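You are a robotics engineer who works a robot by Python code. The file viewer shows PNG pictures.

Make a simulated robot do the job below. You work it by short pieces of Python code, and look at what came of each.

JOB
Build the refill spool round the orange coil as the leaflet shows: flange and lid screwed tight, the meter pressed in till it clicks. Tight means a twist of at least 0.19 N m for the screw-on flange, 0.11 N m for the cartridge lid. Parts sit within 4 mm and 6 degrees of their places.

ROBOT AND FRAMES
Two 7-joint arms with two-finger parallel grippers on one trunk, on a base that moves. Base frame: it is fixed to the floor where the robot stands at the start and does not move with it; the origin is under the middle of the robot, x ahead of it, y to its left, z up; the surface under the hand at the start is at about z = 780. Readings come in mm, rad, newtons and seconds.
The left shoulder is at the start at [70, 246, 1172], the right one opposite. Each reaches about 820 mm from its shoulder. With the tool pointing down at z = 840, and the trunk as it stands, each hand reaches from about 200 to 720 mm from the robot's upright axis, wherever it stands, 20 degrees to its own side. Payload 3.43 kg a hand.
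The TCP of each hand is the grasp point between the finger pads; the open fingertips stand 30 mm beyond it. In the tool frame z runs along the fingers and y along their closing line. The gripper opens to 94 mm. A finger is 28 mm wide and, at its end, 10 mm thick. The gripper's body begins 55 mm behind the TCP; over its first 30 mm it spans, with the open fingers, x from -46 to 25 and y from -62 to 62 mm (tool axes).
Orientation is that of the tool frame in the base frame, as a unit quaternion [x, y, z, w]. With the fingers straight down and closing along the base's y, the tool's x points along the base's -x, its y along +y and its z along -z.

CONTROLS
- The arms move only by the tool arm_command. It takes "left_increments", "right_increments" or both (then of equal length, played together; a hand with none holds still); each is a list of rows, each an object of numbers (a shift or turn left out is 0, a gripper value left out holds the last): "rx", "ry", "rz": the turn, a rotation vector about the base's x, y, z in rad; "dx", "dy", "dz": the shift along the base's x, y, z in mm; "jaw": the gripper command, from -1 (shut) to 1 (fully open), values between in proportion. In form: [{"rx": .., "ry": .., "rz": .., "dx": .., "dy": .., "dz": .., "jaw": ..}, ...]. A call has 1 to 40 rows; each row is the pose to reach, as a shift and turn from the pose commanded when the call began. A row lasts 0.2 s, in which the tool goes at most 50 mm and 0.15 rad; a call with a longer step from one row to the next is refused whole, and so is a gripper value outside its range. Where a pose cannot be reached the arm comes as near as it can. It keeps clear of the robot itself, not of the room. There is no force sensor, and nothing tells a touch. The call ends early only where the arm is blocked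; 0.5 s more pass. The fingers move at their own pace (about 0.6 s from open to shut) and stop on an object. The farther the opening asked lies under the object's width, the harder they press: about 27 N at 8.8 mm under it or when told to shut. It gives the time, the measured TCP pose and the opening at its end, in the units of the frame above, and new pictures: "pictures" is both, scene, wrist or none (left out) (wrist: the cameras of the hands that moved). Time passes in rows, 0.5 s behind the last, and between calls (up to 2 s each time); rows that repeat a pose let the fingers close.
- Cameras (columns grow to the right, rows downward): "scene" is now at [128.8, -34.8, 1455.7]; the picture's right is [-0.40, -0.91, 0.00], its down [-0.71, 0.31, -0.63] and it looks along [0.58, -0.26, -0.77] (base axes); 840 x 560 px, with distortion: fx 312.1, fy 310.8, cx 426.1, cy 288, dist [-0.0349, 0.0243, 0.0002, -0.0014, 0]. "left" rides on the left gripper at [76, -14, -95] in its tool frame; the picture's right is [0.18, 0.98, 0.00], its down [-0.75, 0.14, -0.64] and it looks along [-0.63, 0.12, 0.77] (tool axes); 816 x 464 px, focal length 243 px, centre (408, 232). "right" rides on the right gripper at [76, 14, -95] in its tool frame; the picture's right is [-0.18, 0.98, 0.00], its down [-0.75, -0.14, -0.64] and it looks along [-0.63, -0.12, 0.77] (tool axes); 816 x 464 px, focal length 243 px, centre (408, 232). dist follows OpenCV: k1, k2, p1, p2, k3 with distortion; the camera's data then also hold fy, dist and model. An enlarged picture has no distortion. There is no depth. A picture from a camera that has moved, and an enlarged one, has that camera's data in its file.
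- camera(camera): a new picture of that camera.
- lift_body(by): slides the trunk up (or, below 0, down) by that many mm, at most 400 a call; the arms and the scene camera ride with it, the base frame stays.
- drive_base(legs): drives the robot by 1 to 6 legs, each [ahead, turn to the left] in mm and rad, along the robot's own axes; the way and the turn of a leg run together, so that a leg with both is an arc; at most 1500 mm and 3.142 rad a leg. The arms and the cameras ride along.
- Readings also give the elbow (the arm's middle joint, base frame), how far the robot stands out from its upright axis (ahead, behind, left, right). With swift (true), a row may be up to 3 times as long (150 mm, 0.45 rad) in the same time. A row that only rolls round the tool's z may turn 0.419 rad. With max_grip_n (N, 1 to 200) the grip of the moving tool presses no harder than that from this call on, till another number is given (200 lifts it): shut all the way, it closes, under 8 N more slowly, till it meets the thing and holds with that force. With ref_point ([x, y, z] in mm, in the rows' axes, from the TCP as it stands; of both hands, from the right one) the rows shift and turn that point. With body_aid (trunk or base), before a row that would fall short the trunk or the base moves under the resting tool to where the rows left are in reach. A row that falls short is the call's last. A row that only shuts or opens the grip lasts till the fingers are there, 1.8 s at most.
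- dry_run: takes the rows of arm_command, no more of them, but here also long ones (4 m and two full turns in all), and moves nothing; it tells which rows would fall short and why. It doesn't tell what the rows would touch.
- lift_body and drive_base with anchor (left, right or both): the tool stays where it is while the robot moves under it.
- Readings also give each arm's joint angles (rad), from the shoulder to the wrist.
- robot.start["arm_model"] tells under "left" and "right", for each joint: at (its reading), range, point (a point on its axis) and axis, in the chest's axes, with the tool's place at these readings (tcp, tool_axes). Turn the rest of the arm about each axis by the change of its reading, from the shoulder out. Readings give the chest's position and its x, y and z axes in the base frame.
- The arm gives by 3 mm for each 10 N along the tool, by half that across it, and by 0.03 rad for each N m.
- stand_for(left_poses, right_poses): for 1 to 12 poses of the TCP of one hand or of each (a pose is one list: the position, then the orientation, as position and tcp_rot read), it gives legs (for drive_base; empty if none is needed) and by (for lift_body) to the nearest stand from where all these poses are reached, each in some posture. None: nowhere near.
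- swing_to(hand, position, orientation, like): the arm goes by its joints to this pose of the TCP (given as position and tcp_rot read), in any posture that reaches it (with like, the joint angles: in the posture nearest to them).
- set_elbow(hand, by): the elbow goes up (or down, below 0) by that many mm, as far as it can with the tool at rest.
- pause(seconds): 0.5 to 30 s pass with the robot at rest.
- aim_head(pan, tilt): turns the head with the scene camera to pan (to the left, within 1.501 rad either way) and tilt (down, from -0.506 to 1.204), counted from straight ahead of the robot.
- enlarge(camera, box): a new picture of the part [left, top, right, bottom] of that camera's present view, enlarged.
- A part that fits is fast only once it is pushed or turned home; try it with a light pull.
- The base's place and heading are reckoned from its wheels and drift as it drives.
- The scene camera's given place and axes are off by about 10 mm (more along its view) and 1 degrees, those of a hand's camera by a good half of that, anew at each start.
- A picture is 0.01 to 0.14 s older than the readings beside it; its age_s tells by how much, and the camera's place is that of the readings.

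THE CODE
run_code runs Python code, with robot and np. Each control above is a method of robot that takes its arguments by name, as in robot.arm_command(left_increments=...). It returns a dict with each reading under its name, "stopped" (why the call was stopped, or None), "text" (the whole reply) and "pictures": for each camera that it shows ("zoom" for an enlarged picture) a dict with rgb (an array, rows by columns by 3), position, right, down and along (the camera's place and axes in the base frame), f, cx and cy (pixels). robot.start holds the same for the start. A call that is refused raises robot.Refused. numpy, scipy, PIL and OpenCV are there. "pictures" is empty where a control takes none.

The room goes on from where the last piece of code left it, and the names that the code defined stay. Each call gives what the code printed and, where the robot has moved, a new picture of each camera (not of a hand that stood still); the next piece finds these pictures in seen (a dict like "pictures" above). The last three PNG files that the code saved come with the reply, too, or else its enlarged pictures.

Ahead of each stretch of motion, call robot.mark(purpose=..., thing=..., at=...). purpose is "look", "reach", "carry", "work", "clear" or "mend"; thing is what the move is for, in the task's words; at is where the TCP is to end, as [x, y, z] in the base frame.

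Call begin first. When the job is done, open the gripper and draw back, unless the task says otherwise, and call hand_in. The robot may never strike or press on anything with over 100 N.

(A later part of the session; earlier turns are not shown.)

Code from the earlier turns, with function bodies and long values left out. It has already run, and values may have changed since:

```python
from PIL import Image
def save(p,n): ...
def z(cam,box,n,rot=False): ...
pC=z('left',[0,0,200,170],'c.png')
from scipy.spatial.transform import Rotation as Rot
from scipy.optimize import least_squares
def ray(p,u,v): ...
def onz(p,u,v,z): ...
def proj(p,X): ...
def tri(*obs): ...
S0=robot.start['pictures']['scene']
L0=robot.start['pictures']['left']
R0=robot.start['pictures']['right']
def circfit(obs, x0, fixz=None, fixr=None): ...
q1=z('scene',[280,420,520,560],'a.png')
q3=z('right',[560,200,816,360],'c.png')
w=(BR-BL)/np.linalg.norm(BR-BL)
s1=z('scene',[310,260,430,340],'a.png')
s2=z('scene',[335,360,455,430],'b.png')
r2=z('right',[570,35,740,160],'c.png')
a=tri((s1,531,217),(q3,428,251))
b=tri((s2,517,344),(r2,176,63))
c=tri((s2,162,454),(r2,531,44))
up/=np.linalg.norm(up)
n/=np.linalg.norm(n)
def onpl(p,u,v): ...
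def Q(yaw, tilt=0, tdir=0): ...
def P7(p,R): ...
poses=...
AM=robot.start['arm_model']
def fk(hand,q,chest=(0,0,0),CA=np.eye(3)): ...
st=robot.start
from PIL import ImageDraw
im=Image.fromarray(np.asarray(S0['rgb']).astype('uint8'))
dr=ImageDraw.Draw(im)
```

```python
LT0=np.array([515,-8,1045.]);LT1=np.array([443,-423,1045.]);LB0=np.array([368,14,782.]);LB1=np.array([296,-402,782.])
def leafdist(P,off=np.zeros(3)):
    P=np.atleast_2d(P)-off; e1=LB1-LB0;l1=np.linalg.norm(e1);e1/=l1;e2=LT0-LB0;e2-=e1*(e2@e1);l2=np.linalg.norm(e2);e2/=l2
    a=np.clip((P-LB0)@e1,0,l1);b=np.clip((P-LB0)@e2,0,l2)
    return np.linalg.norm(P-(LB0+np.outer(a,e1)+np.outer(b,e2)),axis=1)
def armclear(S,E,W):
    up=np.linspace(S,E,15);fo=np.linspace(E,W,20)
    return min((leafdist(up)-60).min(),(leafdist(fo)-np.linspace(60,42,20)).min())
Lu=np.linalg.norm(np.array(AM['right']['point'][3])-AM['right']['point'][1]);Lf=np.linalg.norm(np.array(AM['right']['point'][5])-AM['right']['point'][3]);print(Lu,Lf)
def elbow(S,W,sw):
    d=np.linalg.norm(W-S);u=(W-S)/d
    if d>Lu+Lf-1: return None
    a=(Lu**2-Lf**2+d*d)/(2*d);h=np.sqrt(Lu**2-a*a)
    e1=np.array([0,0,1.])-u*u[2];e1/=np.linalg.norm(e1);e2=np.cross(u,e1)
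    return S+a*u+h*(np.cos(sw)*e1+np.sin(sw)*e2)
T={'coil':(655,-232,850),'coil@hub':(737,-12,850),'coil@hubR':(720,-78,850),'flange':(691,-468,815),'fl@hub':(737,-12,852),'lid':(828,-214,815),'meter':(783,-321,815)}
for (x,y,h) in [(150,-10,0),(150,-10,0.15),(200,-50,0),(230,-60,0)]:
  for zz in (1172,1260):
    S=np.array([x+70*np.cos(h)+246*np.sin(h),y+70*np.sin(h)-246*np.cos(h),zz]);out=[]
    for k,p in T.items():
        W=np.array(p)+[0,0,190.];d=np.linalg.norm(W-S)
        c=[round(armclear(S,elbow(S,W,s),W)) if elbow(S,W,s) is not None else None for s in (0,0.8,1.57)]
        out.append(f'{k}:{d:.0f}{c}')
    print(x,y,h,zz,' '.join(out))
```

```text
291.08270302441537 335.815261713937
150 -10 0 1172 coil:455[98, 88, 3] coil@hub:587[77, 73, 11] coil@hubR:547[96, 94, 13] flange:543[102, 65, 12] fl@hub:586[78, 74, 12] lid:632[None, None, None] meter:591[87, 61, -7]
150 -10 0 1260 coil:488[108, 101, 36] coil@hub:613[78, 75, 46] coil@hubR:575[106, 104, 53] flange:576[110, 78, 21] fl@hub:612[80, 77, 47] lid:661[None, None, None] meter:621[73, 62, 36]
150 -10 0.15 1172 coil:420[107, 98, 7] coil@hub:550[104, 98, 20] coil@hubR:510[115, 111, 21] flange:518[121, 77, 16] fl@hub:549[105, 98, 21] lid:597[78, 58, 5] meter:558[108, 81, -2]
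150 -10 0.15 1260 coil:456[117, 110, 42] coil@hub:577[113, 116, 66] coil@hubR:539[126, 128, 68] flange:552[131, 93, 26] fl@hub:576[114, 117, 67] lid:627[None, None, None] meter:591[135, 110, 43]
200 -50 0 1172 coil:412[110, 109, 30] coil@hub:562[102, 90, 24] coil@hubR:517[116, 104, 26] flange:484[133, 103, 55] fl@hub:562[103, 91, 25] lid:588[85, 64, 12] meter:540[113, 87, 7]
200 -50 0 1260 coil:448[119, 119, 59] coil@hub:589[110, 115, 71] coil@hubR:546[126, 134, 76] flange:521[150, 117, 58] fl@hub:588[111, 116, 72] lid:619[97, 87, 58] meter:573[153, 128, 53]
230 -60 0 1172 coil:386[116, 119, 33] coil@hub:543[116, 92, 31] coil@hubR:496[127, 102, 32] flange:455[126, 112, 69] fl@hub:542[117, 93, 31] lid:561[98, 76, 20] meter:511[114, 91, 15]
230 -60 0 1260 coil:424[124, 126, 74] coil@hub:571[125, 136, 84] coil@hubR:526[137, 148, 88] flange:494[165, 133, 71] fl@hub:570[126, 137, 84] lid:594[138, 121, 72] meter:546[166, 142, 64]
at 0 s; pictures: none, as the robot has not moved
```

```python
from scipy.spatial.transform import Slerp
state={'last':robot.start}
def pose(h,r=None):
    r=r or state['last']; return np.array(r[h+'_position'],float),Rot.from_quat(r[h+'_tcp_rot'])
CMD={h:pose(h) for h in ('left','right')}
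JAW={'left':1.0,'right':1.0}
def jw(mm): return float(np.clip(mm/47.-1,-1,1))
def dense(h,way,blend=40):
    # way: list of (pos,R,jaw_mm or None); corners rounded
    P=[CMD[h][0]];Rs=[CMD[h][1]];J=[JAW[h]]
    for p,R,j in way:
        P.append(np.array(p,float));Rs.append(R if R is not None else Rs[-1]);J.append(J[-1] if j is None else jw(j))
    P=np.array(P);J=np.array(J);n=len(P)-1
    L=[np.linalg.norm(P[i+1]-P[i]) for i in range(n)]
    s=np.linspace(0,n,200*n+1);X=np.stack([np.interp(s,range(n+1),P[:,k]) for k in range(3)],1)
    for i in range(1,n):
        if min(L[i-1],L[i])<1e-3: continue
        b=min(blend,L[i-1]*.5,L[i]*.5);a0=i-b/L[i-1];a1=i+b/L[i]
        A=P[i]+(P[i-1]-P[i])*b/L[i-1];B=P[i]+(P[i+1]-P[i])*b/L[i]
        m=(s>=a0)&(s<=a1);t=np.where(s[m]<i,.5*(s[m]-a0)/(i-a0),.5+.5*(s[m]-i)/(a1-i))[:,None]
        X[m]=(1-t)**2*A+2*t*(1-t)*P[i]+t*t*B
    RR=Slerp(range(n+1),Rot.concatenate(Rs))(s)
    return X,RR,np.interp(s,range(n+1),J)
def plan(h,way,v=35,w=0.125,blend=40,n=None,nmin=2):
    X,RR,J=dense(h,way,blend)
    ds=np.maximum(np.linalg.norm(np.diff(X,axis=0),axis=1)/v,(RR[1:]*RR[:-1].inv()).magnitude()/w)+1e-9
    c=np.r_[0,np.cumsum(ds)];tot=c[-1]
    N=n or max(nmin,int(np.ceil(tot+2)))
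    ta=min(2.0,N/2);vv=1/(N-ta);t=np.arange(1,N+1.)
    u=np.where(t<ta,.5*vv*t*t/ta,np.where(t>N-ta,1-.5*vv*(N-t)**2/ta,vv*(t-ta/2)))
    idx=np.interp(u*tot,c,np.arange(len(c)));i0=np.clip(np.round(idx).astype(int),0,len(c)-1);i0[-1]=len(c)-1
    return [(X[i],RR[int(i)],J[i]) for i in i0]
def rows(h,pl):
    p0,R0_=CMD[h];out=[]
    for p,R,j in pl:
        rv=(R*R0_.inv()).as_rotvec();d=p-p0
        row=dict(dx=d[0],dy=d[1],dz=d[2],rx=rv[0],ry=rv[1],rz=rv[2])
        if j is not None and (abs(j-JAW[h])>1e-6 or any('jaw' in o for o in out)): row['jaw']=j
        out.append({k:round(float(x),5) for k,x in row.items()})
    return out
def both(ways,**kw):
    pls={h:plan(h,w_,**kw) for h,w_ in ways.items()};N=max(len(p) for p in pls.values())
    return {h:plan(h,w_,n=N,**kw) for h,w_ in ways.items()}
def report(r):
    state['last']=r
    print('t',r['clock'],'stopped',r['stopped'],'chest',r['chest position'],'base',r['robot x, y, heading'])
    for h in ('left','right'):
        p,R=pose(h,r);pts,_=fk(h,r[h+'_joint angles'],r['chest position'],np.array(r['chest axes']))
        print(h,p,'err',p-CMD[h][0],(R*CMD[h][1].inv()).as_rotvec(),'open',r[h+'_opening'],'q',r[h+'_joint angles'],'elbow',r[h+'_elbow'],'clear',round(armclear(pts[1],pts[3],pts[5])))
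def go(pls,dry=False,**kw):
    args={h+'_increments':rows(h,pl) for h,pl in pls.items()}
    if dry:
        print(len(list(args.values())[0]),'rows:',robot.dry_run(**args)['text']);return
    r=robot.arm_command(**args,**kw)
    for h,pl in pls.items():
        CMD[h]=(pl[-1][0].copy(),pl[-1][1])
        if pl[-1][2] is not None: JAW[h]=pl[-1][2]
    report(r)
    if r['stopped']: print(r['text'])
    return r
m1=both({'left':[((500,240,1100),Q(-1.65),None)],'right':[((385,-300,1125),Q(0),None),((440,-265,1135),Q(0),None)]})
go(m1,dry=True)
# strap azimuths on the coil
for uv in [(380,49),(478,412),(740,352)]:
    P=onz(pC,*uv,833);print(P,np.degrees(np.arctan2(P[1]+232,P[0]-655)))
```

```text
16 rows: right hand would fall short: row 2, 3, 4, 5, 6, 7, 8, 9, 10, 11, 12, 13, 14, 15, 16 (row 2: the arm would meet the robot's body; short by 4.0 mm and 0.0 rad; another posture of the arm reaches the last pose; with body_aid the robot looks for a place from which the rows are in reach)
[ 569.075 -265.174  833.   ] -158.8891741882001
[ 726.926 -289.175  833.   ] -38.48176400026698
[ 666.614 -141.349  833.   ] 82.69944950856538
at 0 s; pictures: scene
```

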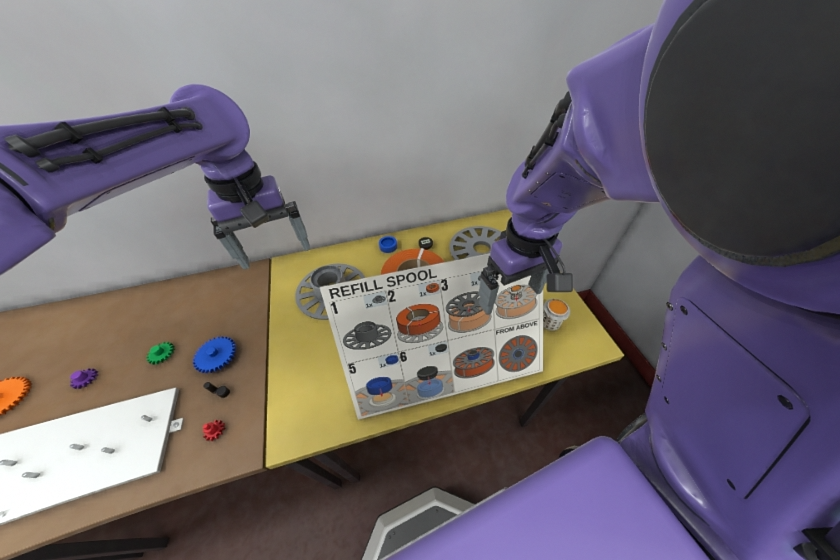

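```python
for way in ([((400,-308,1095),Q(0),None),((460,-280,1120),Q(0),None)],
            [((400,-330,1095),Q(0),None),((460,-320,1120),Q(0),None)],
            [((410,-340,1100),Q(0),None),((480,-320,1120),Q(0),None)],
            [((440,-308,1115),Q(0),None)],
            [((390,-360,1100),Q(0),None),((470,-340,1120),Q(0),None)],
            [((410,-308,1095),Q(0,0.3,0),None),((480,-280,1120),Q(0,0.3,0),None)]):
    go({'right':plan('right',way)},dry=True)
go({'left':plan('left',[((500,240,1100),Q(-1.65),None)])},dry=True)
```

```text
6 rows: right hand would fall short: row 2, 3 (row 2: the arm would meet the robot's body; short by 16.0 mm and 0.0 rad; another posture of the arm reaches the last pose; with body_aid the robot looks for a place from which the rows are in reach)
6 rows: every row is in reach
7 rows: every row is in reach
5 rows: every row is in reach
7 rows: every row is in reach
7 rows: right hand would fall short: row 2, 3, 4, 5, 6, 7 (row 2: the arm would meet the robot's body; short by 20.0 mm and 0.087 rad; another posture of the arm reaches the last pose; with body_aid the robot looks for a place from which the rows are in reach)
16 rows: every row is in reach
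at 0 s; pictures: scene
```

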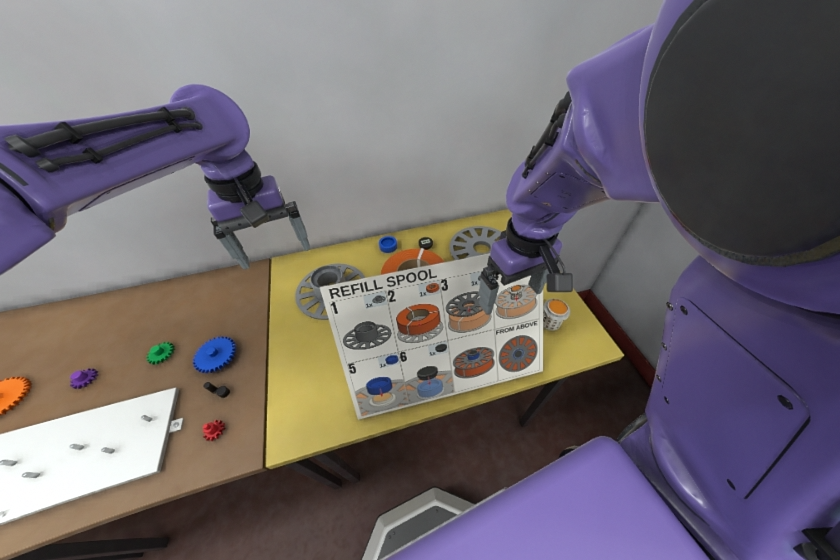

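```python
m1=both({'left':[((500,240,1100),Q(-1.65),None)],'right':[((398,-330,1097),Q(0),None),((455,-320,1120),Q(0),None)]})
go(m1,dry=True)
t=robot.dry_run(**{h+'_increments':rows(h,pl) for h,pl in m1.items()})['text']
if 'every row is in reach' in t:
    robot.mark(purpose='reach',thing='orange coil',at=[455,-320,1120])
    r=go(m1)
```

```text
16 rows: every row is in reach
t 3.9 stopped None chest [0.1, 0.1, 1172.5] base [-0.9, 2.0, 0.001]
left [ 500.4  240.7 1100.3] err [0.4 0.7 0.3] [ 0.     0.    -0.001] open 94.0 q [2.532, 0.702, 0.672, 1.754, -0.44, -1.599, -0.532] elbow [223.2, 420.5, 1349.1] clear 310
right [ 455.4 -319.4 1120.6] err [0.4 0.6 0.6] [0. 0. 0.] open 93.9 q [2.871, -0.234, -0.363, 1.888, 0.71, -1.293, -0.106] elbow [173.6, -190.2, 1437.4] clear 225
at 4 s; pictures: scene, right, left
```

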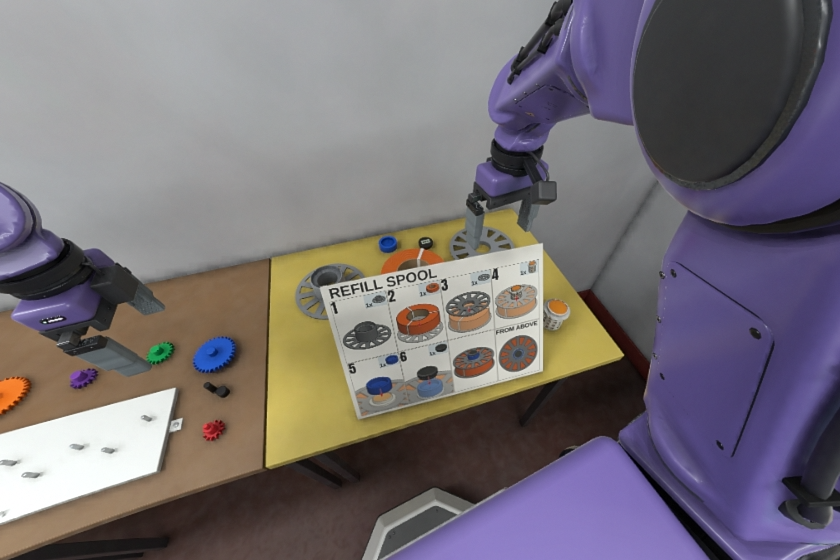

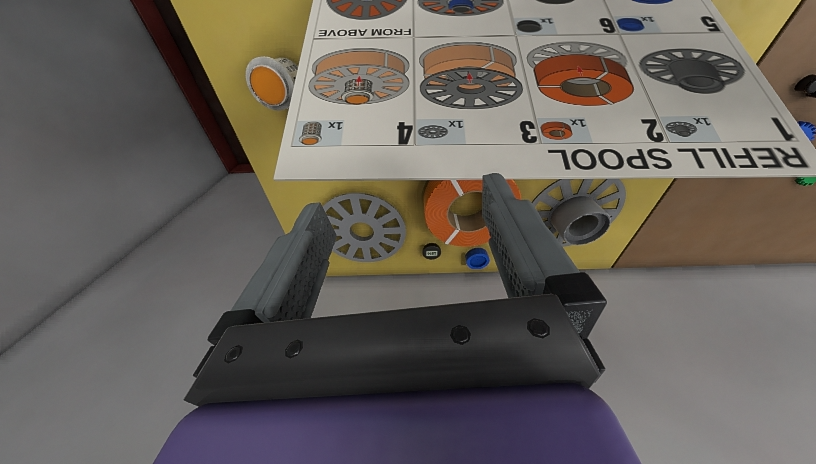

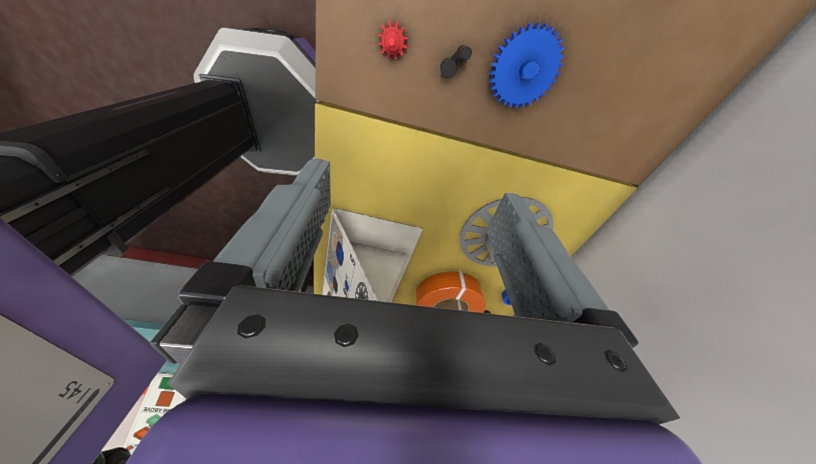

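```python
S1,L1,R1=seen['scene'],seen['left'],seen['right']
def onx(p,u,v,x):
    o,d=ray(p,u,v); return o+d*(x-o[0])/d[0]
for uv in [(0,222),(80,290),(170,362)]: print('chest edge',onx(L1,*uv,130),onx(L1,*uv,100))
for zz in (200,250,300):
  print(zz,[onz(L1,*uv,zz) for uv in [(240,80),(254,150),(200,78),(222,30),(280,32),(193,75),(262,171)]])
print('table edge',onz(L1,316,100,780),onz(L1,315,280,780),onz(L1,637,186,780), onz(R1,612,267,780), onz(R1,330,274,780))
print('foot',onz(L1,422,228,783),onz(L1,334,209,783))
print('TR',tri((S1,543,243),(R1,274,179)))
k1=z('left',[0,0,330,330],'a.png')
k2=z('right',[310,170,510,280],'b.png')
k3=z('right',[490,160,660,270],'c.png')
```

```text
chest edge [ 130.     139.416 1017.295] [ 100.     124.801 1002.503]
chest edge [ 130.      39.416 1019.283] [ 100.      16.458 1004.657]
chest edge [ 130.    -163.288 1018.795] [ 100.    -203.157 1004.128]
200 [array([-82.034, 115.001, 200.   ]), array([-108.187, -138.58 ,  200.   ]), array([-218.831,  106.672,  200.   ]), array([-92.961, 249.342, 200.   ]), array([ 87.514, 263.346, 200.   ]), array([-239.044,  113.462,  200.   ]), array([-101.388, -232.617,  200.   ])]
250 [array([-53.297, 125.035, 250.   ]), array([ -78.135, -115.798,  250.   ]), array([-183.217,  117.125,  250.   ]), array([-63.674, 252.622, 250.   ]), array([107.728, 265.922, 250.   ]), array([-202.414,  123.574,  250.   ]), array([ -71.678, -205.108,  250.   ])]
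300 [array([-24.56 , 135.069, 300.   ]), array([-48.084, -93.016, 300.   ]), array([-147.603,  127.578,  300.   ]), array([-34.388, 255.903, 300.   ]), array([127.941, 268.499, 300.   ]), array([-165.784,  133.685,  300.   ]), array([ -41.968, -177.599,  300.   ])]
table edge [358.116 216.258 780.   ] [ 296.294 -222.96   780.   ] [950.283 129.588 780.   ] [958.711 137.332 780.   ] [ 845.471 -611.605  780.   ]
foot [554.338 -13.929 783.   ] [368.207  16.784 783.   ]
TR (array([ 447.028, -423.705, 1045.624]), [0.7, 0.7])
at 4 s; pictures: a.png, b.png, c.png
```

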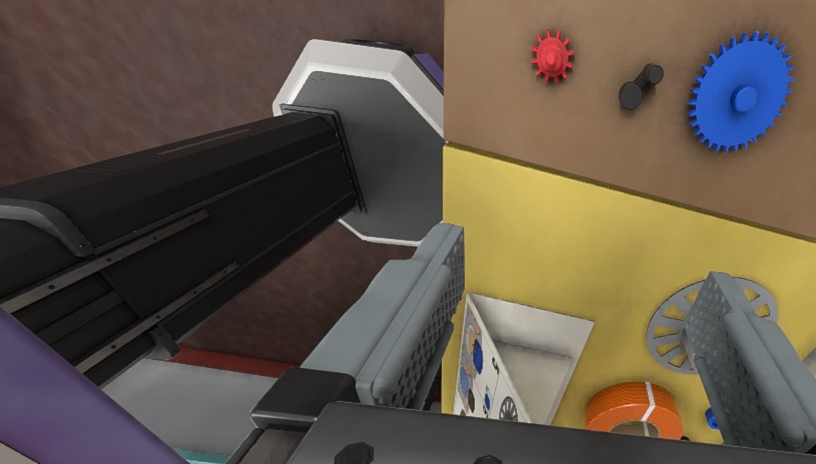

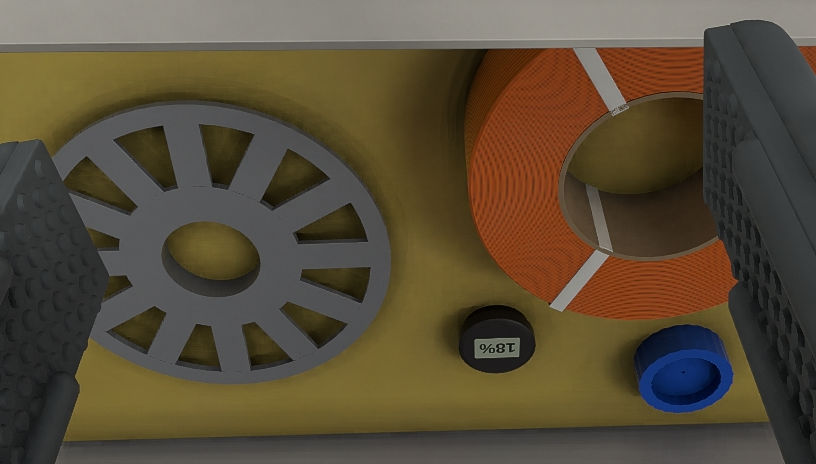

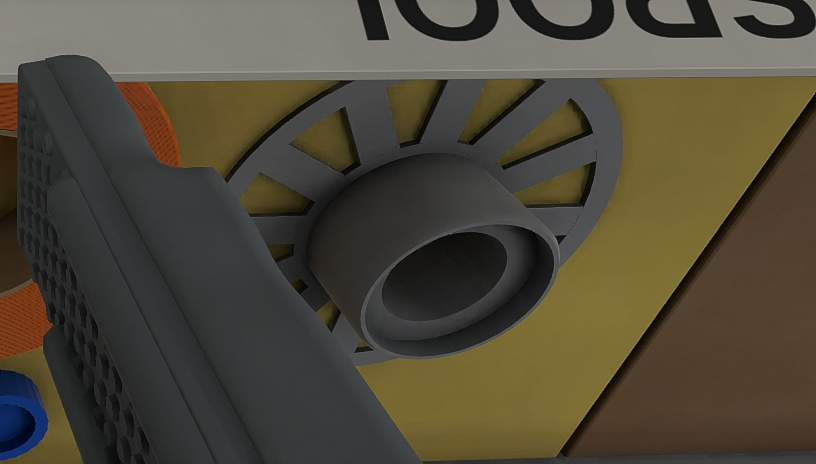

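```python
k4=z('scene',[290,445,440,560],'a.png')
k5=z('left',[185,15,325,185],'b.png')
```

```text
at 4 s; pictures: a.png, b.png
```

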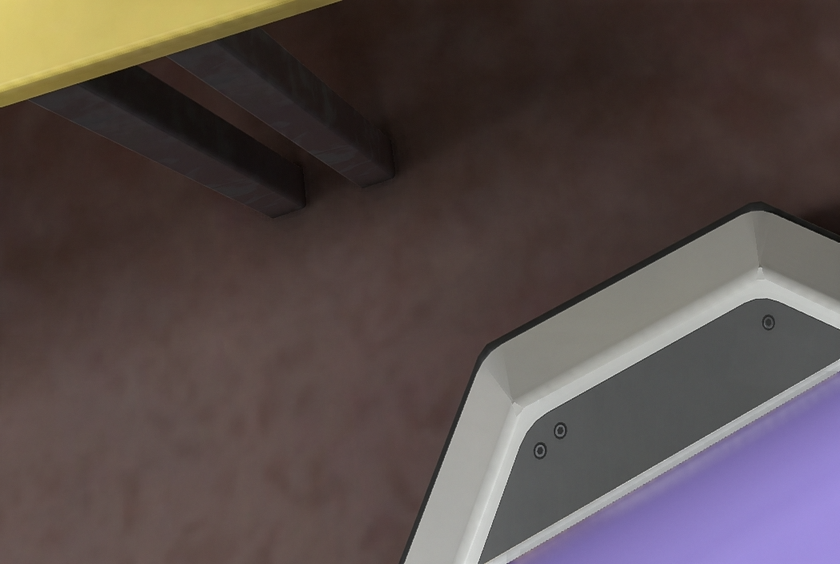

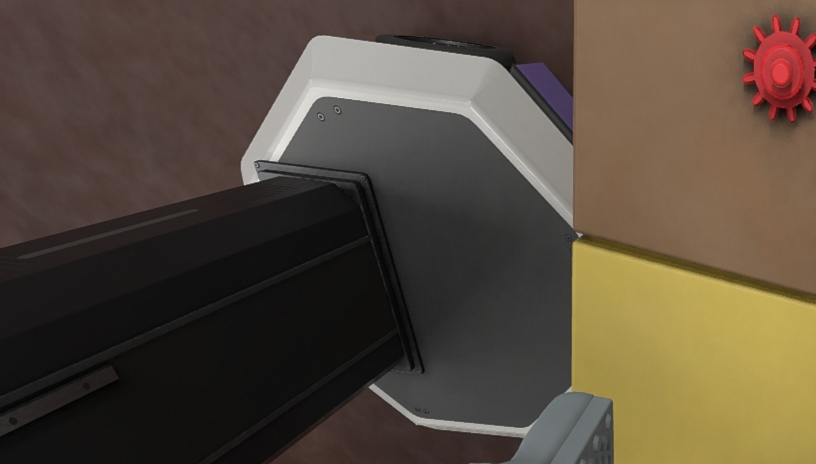

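```python
print('leg',[onz(k4,*uv,0) for uv in [(363,188),(395,178),(392,130)]])
for zz in (150,200,250): print(zz,[onz(k4,*uv,zz) for uv in [(480,358),(757,202),(400,562)]])
print(tri((k4,540,450),(k5,569,238)))
T={'coil':(655,-300,850),'coil@hub':(737,-80,850),'flange':(691,-468,815),'hub':(737,-12,852),'lid':(828,-214,815),'meter':(783,-321,815),'cart':(390,-482,865)}
def octclear(x,y,h,leg=np.array([392,140.])):
    d=leg-[x,y];return max(d@[np.cos(h+k*np.pi/4),np.sin(h+k*np.pi/4)] for k in range(8))-262
for legs in ([[115,0],[0,.26]],[[130,0],[0,.26]],[[115,.26]],[[100,.35]],[[130,-.15],[0,.4]],[[150,-.3],[0,.55]],[[130,0],[0,.15]]):
    x=y=h=0;mc=1e9
    for s,t in legs:
        for i in range(50):
            x+=s/50*np.cos(h+t/100);y+=s/50*np.sin(h+t/100);h+=t/50;mc=min(mc,octclear(x,y,h))
    S=np.array([x+70*np.cos(h)+246*np.sin(h),y+70*np.sin(h)-246*np.cos(h),1172]);out=[]
    for k,p in T.items():
        W=np.array(p)+[0,0,190.];d=np.linalg.norm(W-S)
        c=[round(armclear(S,elbow(S,W,s),W)) if elbow(S,W,s) is not None else None for s in (-0.8,0,0.8)]
        out.append(f'{k}:{d:.0f}{c}')
    print(legs,round(x),round(y),round(h,2),'leg gap',round(mc),' '.join(out))
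```

```text
leg [array([406.576, 160.449,   0.   ]), array([402.737, 134.269,   0.   ]), array([437.295, 126.896,   0.   ])]
150 [array([246.432,  92.587, 150.   ]), array([ 252.022, -123.263,  150.   ]), array([165.487, 173.877, 150.   ])]
200 [array([241.923,  87.712, 200.   ]), array([ 247.298, -119.871,  200.   ]), array([164.078, 165.888, 200.   ])]
250 [array([237.414,  82.837, 250.   ]), array([ 242.575, -116.478,  250.   ]), array([162.669, 157.899, 250.   ])]
(array([175.465,  70.21 , 217.049]), [6.2, 6.2])
[[115, 0], [0, 0.26]] 115 0 0.26 leg gap 25 coil:437[91, 111, 88] coil@hub:527[72, 116, 108] flange:536[91, 109, 64] hub:549[60, 103, 100] lid:606[47, 67, 49] meter:572[75, 102, 75] cart:321[20, 33, 33]
[[130, 0], [0, 0.26]] 130 0 0.26 leg gap 13 coil:423[96, 115, 92] coil@hub:513[77, 124, 110] flange:524[94, 118, 71] hub:535[65, 110, 103] lid:591[61, 84, 62] meter:557[82, 109, 82] cart:315[20, 33, 33]
[[115, 0.26]] 114 15 0.26 leg gap 39 coil:441[91, 110, 85] coil@hub:525[73, 116, 109] flange:544[88, 104, 59] hub:545[62, 104, 103] lid:607[46, 66, 47] meter:576[72, 99, 72] cart:334[20, 33, 33]
[[100, 0.35]] 98 17 0.35 leg gap 56 coil:442[93, 110, 84] coil@hub:518[75, 119, 112] flange:549[86, 102, 56] hub:536[66, 107, 106] lid:604[49, 70, 50] meter:576[72, 99, 72] cart:345[19, 33, 33]
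[[130, -0.15], [0, 0.4]] 130 -10 0.25 leg gap 18 coil:424[94, 115, 94] coil@hub:519[75, 122, 108] flange:521[96, 119, 74] hub:542[63, 108, 101] lid:594[59, 81, 60] meter:558[82, 109, 82] cart:307[20, 33, 33]
[[150, -0.3], [0, 0.55]] 148 -22 0.25 leg gap 9 coil:405[98, 120, 101] coil@hub:506[79, 129, 107] flange:500[99, 130, 86] hub:532[67, 115, 101] lid:577[71, 94, 70] meter:539[89, 114, 88] cart:289[20, 33, 33]
[[130, 0], [0, 0.15]] 130 0 0.15 leg gap 13 coil:444[86, 109, 88] coil@hub:540[67, 110, 104] flange:539[91, 107, 64] hub:563[55, 95, 93] lid:615[34, 50, 36] meter:579[70, 98, 70] cart:315[20, 33, 33]
at 4 s; pictures: none, as the robot has not moved
```

```python
robot.mark(purpose='reach',thing='orange coil',at=[653,-153,1120])
r=robot.drive_base(legs=[[125,0.30]])
for h in CMD: CMD[h]=pose(h,r)
report(r);print(r['text'])
```

```text
t 6.0 stopped None chest [122.7, 17.6, 1170.9] base [127.6, 17.9, 0.308]
left [ 526.8  397.8 1100.1] err [0. 0. 0.] [0. 0. 0.] open 94.0 q [2.534, 0.698, 0.67, 1.752, -0.438, -1.595, -0.524] elbow [210.0, 485.3, 1348.7] clear 435
right [ 653.3 -148.3 1119.6] err [0. 0. 0.] [0. 0. 0.] open 93.9 q [2.873, -0.234, -0.363, 1.892, 0.709, -1.292, -0.106] elbow [345.7, -108.0, 1436.4] clear 189
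clock: 6.0
left_position: [526.8, 397.8, 1100.1]
left_tcp_rot: [0.619, 0.785, 0.001, -0.001]
left_opening: 94.0
left_joint angles: [2.534, 0.698, 0.67, 1.752, -0.438, -1.595, -0.524]
left_elbow: [210.0, 485.3, 1348.7]
right_position: [653.3, -148.3, 1119.6]
right_tcp_rot: [-0.155, 0.988, 0.0, 0.001]
right_opening: 93.9
right_joint angles: [2.873, -0.234, -0.363, 1.892, 0.709, -1.292, -0.106]
right_elbow: [345.7, -108.0, 1436.4]
trunk travel left (down, up): [-751.0, 89.0]
robot x, y, heading: [127.6, 17.9, 0.308]
stands out: [563.0, 272.0, 498.0, 382.0]
chest position: [122.7, 17.6, 1170.9]
chest axes: [[0.9524, 0.3049, 0.0007], [-0.3049, 0.9524, 0.0004], [-0.0005, -0.0006, 1.0]]
head pan, tilt: [-0.415, 0.885]
at 6 s; pictures: scene, right, left
```

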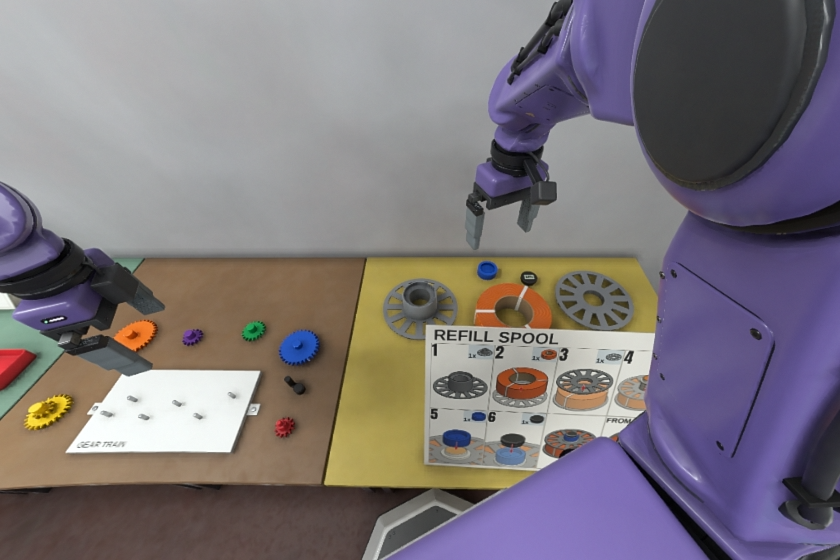

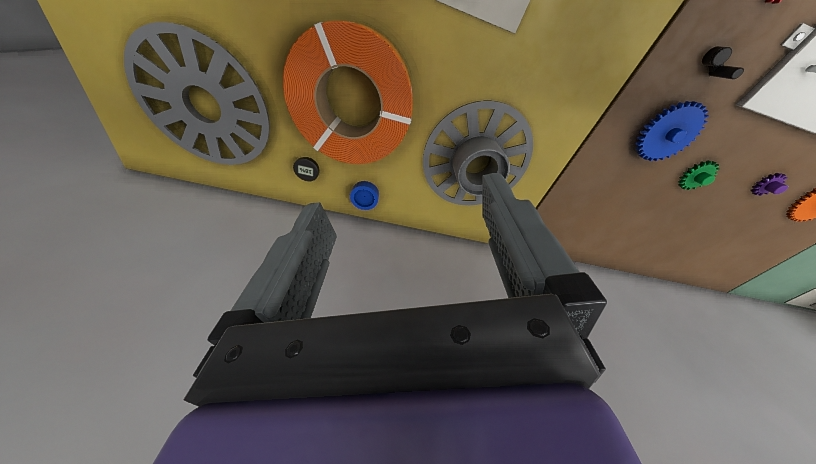

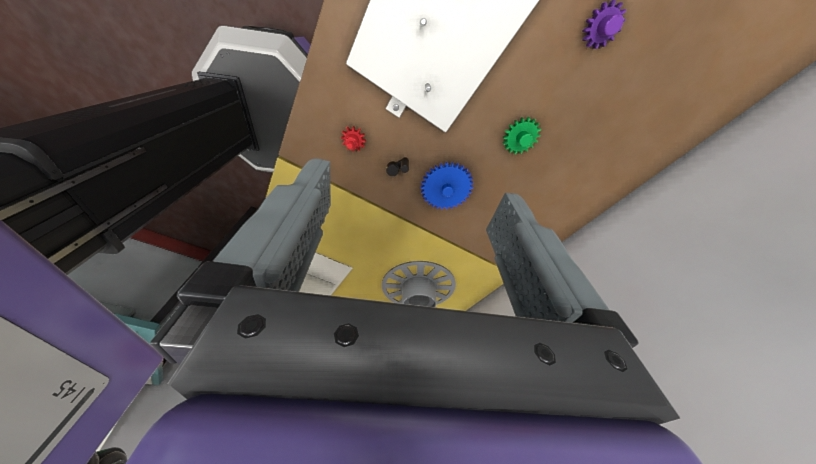

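```python
S2,L2,R2=seen['scene'],seen['left'],seen['right']
def camtool(p,h,r):
    t,R=pose(h,r);M=R.as_matrix()
    return M.T@(p['position']-t), M.T@np.array([p['right'],p['down'],p['along']]).T
print(camtool(R0,'right',robot.start)[0],camtool(R2,'right',state['last'])[0],camtool(L0,'left',robot.start)[0],camtool(L2,'left',state['last'])[0])
print(camtool(R0,'right',robot.start)[1],camtool(R2,'right',state['last'])[1])
def zoom(cam,box):
    return robot.enlarge(camera=cam,box=[int(round(b)) for b in box])['pictures']['zoom']
def zoomat(cam,full,c,rad,n=None):
    c=np.array(c,float);pts=np.array([c+[rad*np.cos(a),rad*np.sin(a),dz] for a in np.linspace(0,6.28,24) for dz in (0,)])
    uv=proj(full,pts);H,W=full['rgb'].shape[:2]
    l,t=uv.min(0)-4;r_,b=uv.max(0)+4
    p=zoom(cam,[max(0,l),max(0,t),min(W,r_),min(H,b)])
    if n: save(p,n)
    return p
zc2=zoom('right',[275,12,425,172]);save(zc2,'a.png')
zh2=zoom('right',[415,92,545,212]);save(zh2,'b.png')
zf2=zoom('right',[115,12,280,175]);save(zf2,'c.png')
zl2=zoom('right',[280,145,416,222])
sh2=zoom('scene',[370,265,480,345]);sc2=zoom('scene',[465,250,575,335]);sf2=zoom('scene',[545,260,645,340])
lh2=zoom('left',[352,245,488,322])
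```

```text
[ 76.209  14.6   -95.353] [ 76.709  13.677 -95.456] [ 75.868 -15.852 -93.4  ] [ 76.456 -16.66  -93.391]
[[-0.186 -0.754 -0.63 ]
 [ 0.983 -0.142 -0.12 ]
 [ 0.001 -0.641  0.767]] [[-0.185 -0.753 -0.631]
 [ 0.983 -0.143 -0.118]
 [-0.002 -0.642  0.767]]
at 6 s; pictures: a.png, b.png, c.png
```

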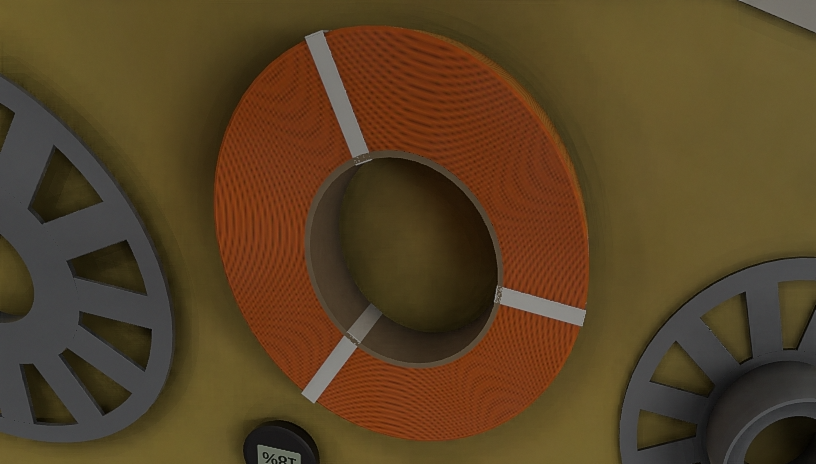

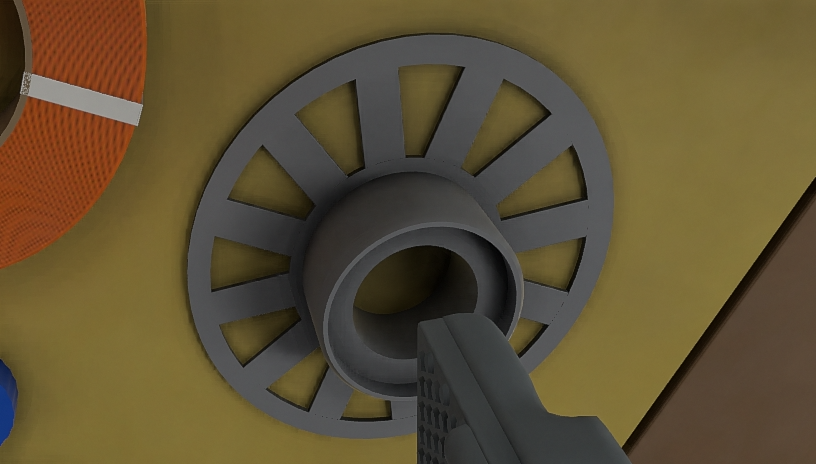

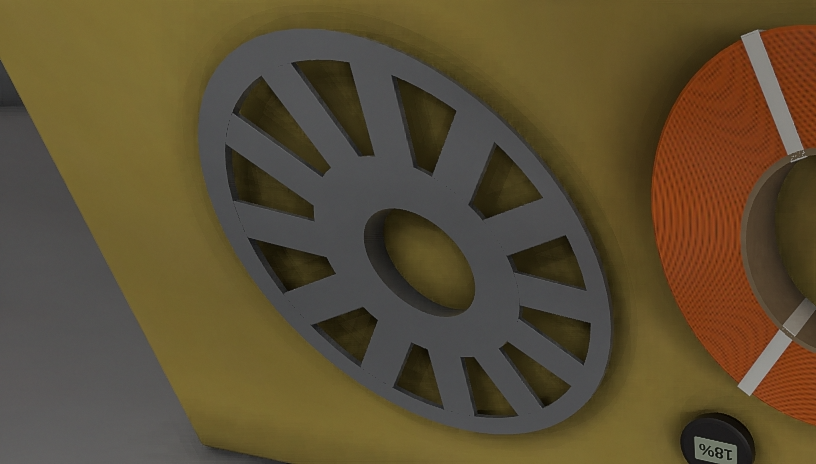

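```python
from scipy.ndimage import map_coordinates,gaussian_filter
def circ(c,r,th,nrm=(0,0,1)):
    n=np.array(nrm,float);n/=np.linalg.norm(n);e1=np.array([1,0,0.])-n*n[0];e1/=np.linalg.norm(e1);e2=np.cross(n,e1)
    return np.array(c,float)+r*(np.outer(np.cos(th),e1)+np.outer(np.sin(th),e2))
def edgepts(p,c,r,arcs=((0,360),),k=4,step=4,nrm=(0,0,1),thr=1.5):
    if '_g' not in p: p['_g']=gaussian_filter(np.asarray(p['rgb'],float),(1.0,1.0,0))
    g=p['_g'];H,W=g.shape[:2]
    th=np.radians(np.concatenate([np.arange(a,b,step) for a,b in arcs]))
    uv=proj(p,circ(c,r,th,nrm));tn=proj(p,circ(c,r,th+1e-3,nrm))-uv;tn/=np.linalg.norm(tn,axis=1)[:,None];nn=np.c_[tn[:,1],-tn[:,0]]
    s=np.arange(-k-.5,k+.51,.25);out=[]
    for a,n_,t_ in zip(uv,nn,tn):
        if not(k+3<a[0]<W-k-3 and k+3<a[1]<H-k-3): continue
        prof=0
        for o in (-2,-1,0,1,2):
            P=a+np.outer(s,n_)+o*t_;prof=prof+np.stack([map_coordinates(g[...,ch],[P[:,1],P[:,0]],order=1) for ch in range(3)],1)/5
        gr=np.linalg.norm(prof[4:]-prof[:-4],axis=1);i=int(np.argmax(gr))
        if gr[i]<thr or i==0 or i==len(gr)-1: continue
        out.append(a+n_*s[2:-2][i]+0.5)
    return np.array(out)-0.5
def backz(p,uv,zz):
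    uv=np.asarray(uv,float);fx=p['f'];fy=p.get('fy',fx)
    d=np.array(p['along'])+np.outer((uv[:,0]-p['cx'])/fx,p['right'])+np.outer((uv[:,1]-p['cy'])/fy,p['down'])
    return p['position']+d*((zz-p['position'][2])/d[:,2])[:,None]
def fit1(p,uv,zz,x0=None):
    P=backz(p,uv,zz)[:,:2]
    if x0 is None:
        A=np.c_[2*P,np.ones(len(P))];s=np.linalg.lstsq(A,(P**2).sum(1),rcond=None)[0];x0=[s[0],s[1],np.sqrt(s[2]+s[0]**2+s[1]**2)]
    s=least_squares(lambda x:np.linalg.norm(P-x[:2],axis=1)-x[2],x0,loss='cauchy',f_scale=0.25)
    return s.x,s.fun
OBS=[]  # (name,picture,cam,points)
def meas(name,p,cam,zz,rough,arcs=((0,360),),k=4,keep=True,thr=1.5):
    x=fit1(p,rough,zz)[0] if np.ndim(rough)==2 else np.array(rough,float)
    for it in range(3):
        uv=edgepts(p,[x[0],x[1],zz],x[2],arcs,k=k if it==0 else min(k,3),thr=thr);x,res=fit1(p,uv,zz,x)
    sc=np.linalg.norm(p['position']-[x[0],x[1],zz])/p['f'];ok=np.abs(res)<max(1.6*sc,0.2)
    print(name,cam,'z',zz,x,'n',ok.sum(),'/',len(ok),'rms %.2f'%np.sqrt(np.mean(res[ok]**2)))
    p.setdefault('_ov',[]).append(uv[ok])
    if keep:
        OBS[:]=[o for o in OBS if not(o[0]==name and o[1] is p)];OBS.append((name,p,cam,uv[ok]))
    return x
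def show(p,n,circles=(),gain=1.0,pts=()):
    im=Image.fromarray(np.clip(np.asarray(p['rgb'],float)*gain,0,255).astype('uint8'));dr=ImageDraw.Draw(im)
    for uv in p.get('_ov',[]):
        for u,v in uv: dr.ellipse([u-1,v-1,u+1,v+1],fill='lime')
    for c in circles:
        for u,v in proj(p,circ(c[0],c[1],np.linspace(0,2*np.pi,120),c[2] if len(c)>2 else (0,0,1))): dr.point([u,v],fill='cyan');dr.point([u+1,v],fill='cyan')
    for X in pts:
        u,v=proj(p,X)[0];dr.line([u-5,v,u+5,v],fill='red');dr.line([u,v-5,u,v+5],fill='red')
    im.save(n)
meas('coil_in',zc2,'right',835,[(310,240),(330,178),(385,156),(450,178),(497,270),(475,342),(420,363),(345,325)])
meas('coil_out',zc2,'right',834,[(214,200),(245,85),(440,440),(545,400),(320,405),(240,305),(575,345)],arcs=((-170,70),))
meas('coil_bot',zc2,'right',780,[(342,235),(352,190),(360,290),(400,325),(440,332),(475,322)],arcs=((-110,50),))
meas('hub_out',zh2,'right',834,[(322,330),(345,260),(440,222),(495,238),(522,285),(345,380),(390,400)])
meas('hub_bore',zh2,'right',822,[(353,310),(375,265),(428,246),(465,259),(478,288),(370,348),(400,359)])
meas('base_out',zh2,'right',783,[(189,270),(230,140),(330,58),(440,34),(560,75),(613,190),(585,305),(360,438),(240,385)])
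meas('fl_out',zf2,'right',799,[(198,130),(225,55),(300,29),(440,80),(560,200),(610,330),(580,410),(500,434),(380,390),(255,275)])
meas('fl_in',zf2,'right',799,[(364,240),(375,215),(400,209),(445,232),(475,285),(465,310),(440,316),(390,290)])
show(zc2,'a.png',gain=1.6);show(zh2,'b.png',gain=1.6);show(zf2,'c.png',gain=1.6)
```

```text
coil_in right z 835 [ 668.955 -230.869   45.118] n 89 / 90 rms 0.13
coil_out right z 834 [ 668.466 -230.12    89.524] n 57 / 57 rms 0.13
coil_bot right z 780 [ 668.405 -229.458   46.819] n 30 / 33 rms 0.39
hub_out right z 834 [749.125  -6.626  43.192] n 63 / 71 rms 0.28
hub_bore right z 822 [749.012  -7.114  27.564] n 74 / 76 rms 0.12
base_out right z 783 [747.632  -7.834  99.877] n 83 / 85 rms 0.21
fl_out right z 799 [ 706.666 -463.491   97.218] n 90 / 90 rms 0.31
fl_in right z 799 [ 706.588 -463.812   26.601] n 90 / 90 rms 0.08
at 6 s; pictures: a.png, b.png, c.png
```

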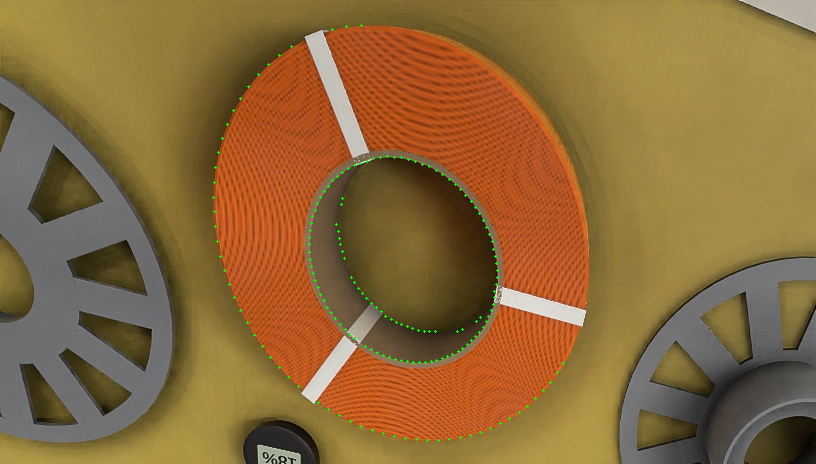

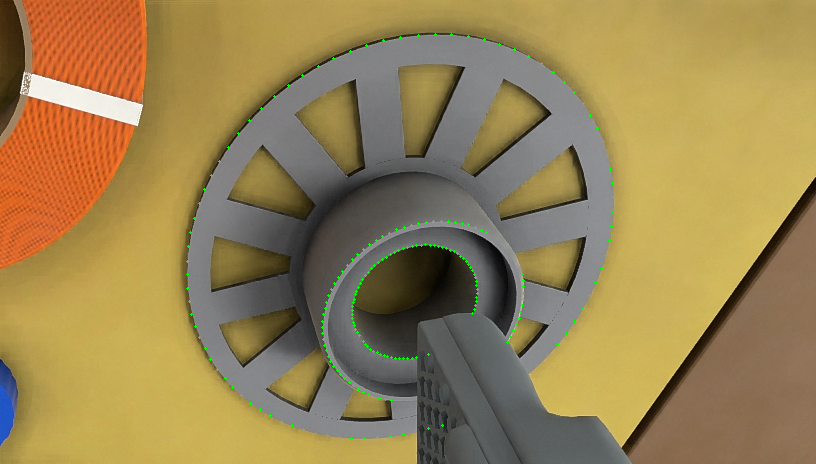

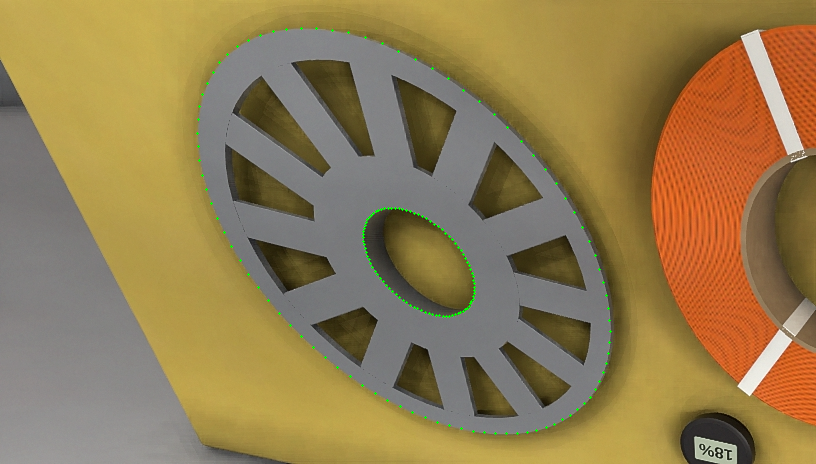

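```python
az=np.radians(-98);yawC=az+np.pi/2
pre=np.r_[np.array([668.5,-230.5])+66.2*np.array([np.cos(az),np.sin(az)]),915]
a_=np.radians(105);RL=Q(a_-np.pi,np.radians(47),a_-np.pi)
camL=np.array([745,-8,835.])+360*np.array([np.cos(a_)*np.cos(.49),np.sin(a_)*np.cos(.49),np.sin(.49)])
tL=camL-RL.apply([76,-14,-95]);print(pre,tL)
m=both({'right':[((662,-275,1010),Q(-0.05),78),(pre,Q(yawC),72)],'left':[(tL,RL,None)]},blend=50)
def ok(m):
    t=robot.dry_run(**{h+'_increments':rows(h,pl) for h,pl in m.items()})['text']
    if 'every row is in reach' not in t: print(t)
    return 'every row is in reach' in t
if ok(m):
    robot.mark(purpose='reach',thing='orange coil',at=[float(x) for x in pre])
    r=go(m)
```

```text
[ 659.287 -296.056  915.   ] [707.709 185.263 995.218]
t 9.0 stopped None chest [123.6, 19.0, 1170.4] base [127.6, 17.9, 0.308]
left [709.  185.  995.9] err [ 1.291 -0.263  0.682] [-0.001 -0.002  0.004] open 94.0 q [1.737, 0.321, 1.131, 1.122, -0.15, -1.045, -1.012] elbow [363.2, 423.9, 1205.5] clear 330
right [ 660.3 -294.3  915.2] err [1.013 1.756 0.2  ] [ 0.002 -0.    -0.003] open 72.0 q [2.412, 0.136, -0.564, 1.902, 0.679, -0.7, -0.304] elbow [478.9, -182.0, 1366.7] clear 143
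at 9 s; pictures: scene, right, left
```

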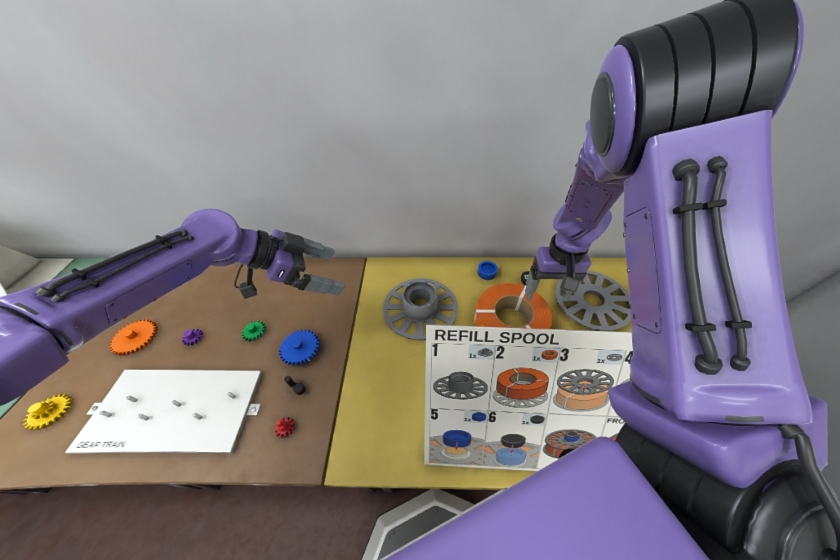

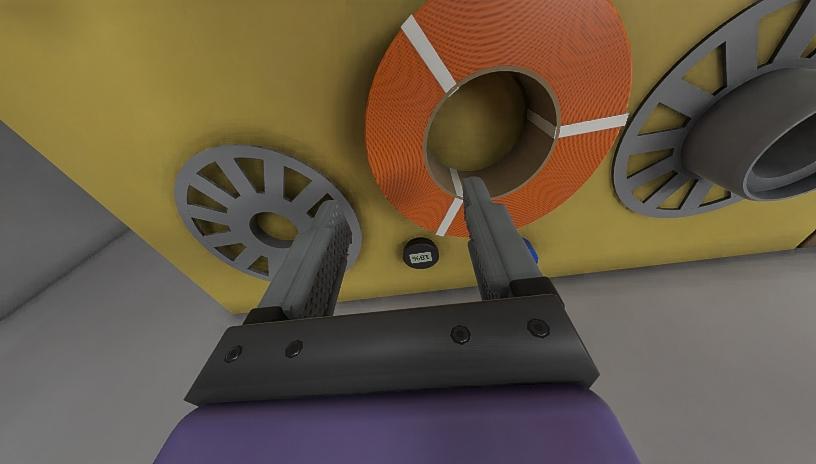

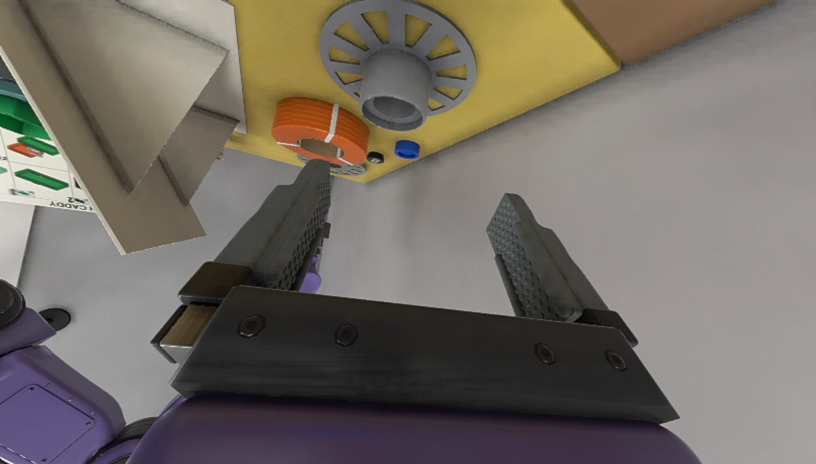

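```python
S3,L3,R3=seen['scene'],seen['left'],seen['right']
zc3=zoom('right',[355,0,645,245]);zh3=zoom('right',[600,0,816,225]);zf3=zoom('right',[165,135,375,290])
zi3=zoom('right',[410,58,575,210])
lh3=zoom('left',[312,0,486,138]);lc3=zoom('left',[265,90,425,185])
save(zi3,'a.png');save(zh3,'b.png');save(lh3,'c.png')
```

```text
at 9 s; pictures: a.png, b.png, c.png
```

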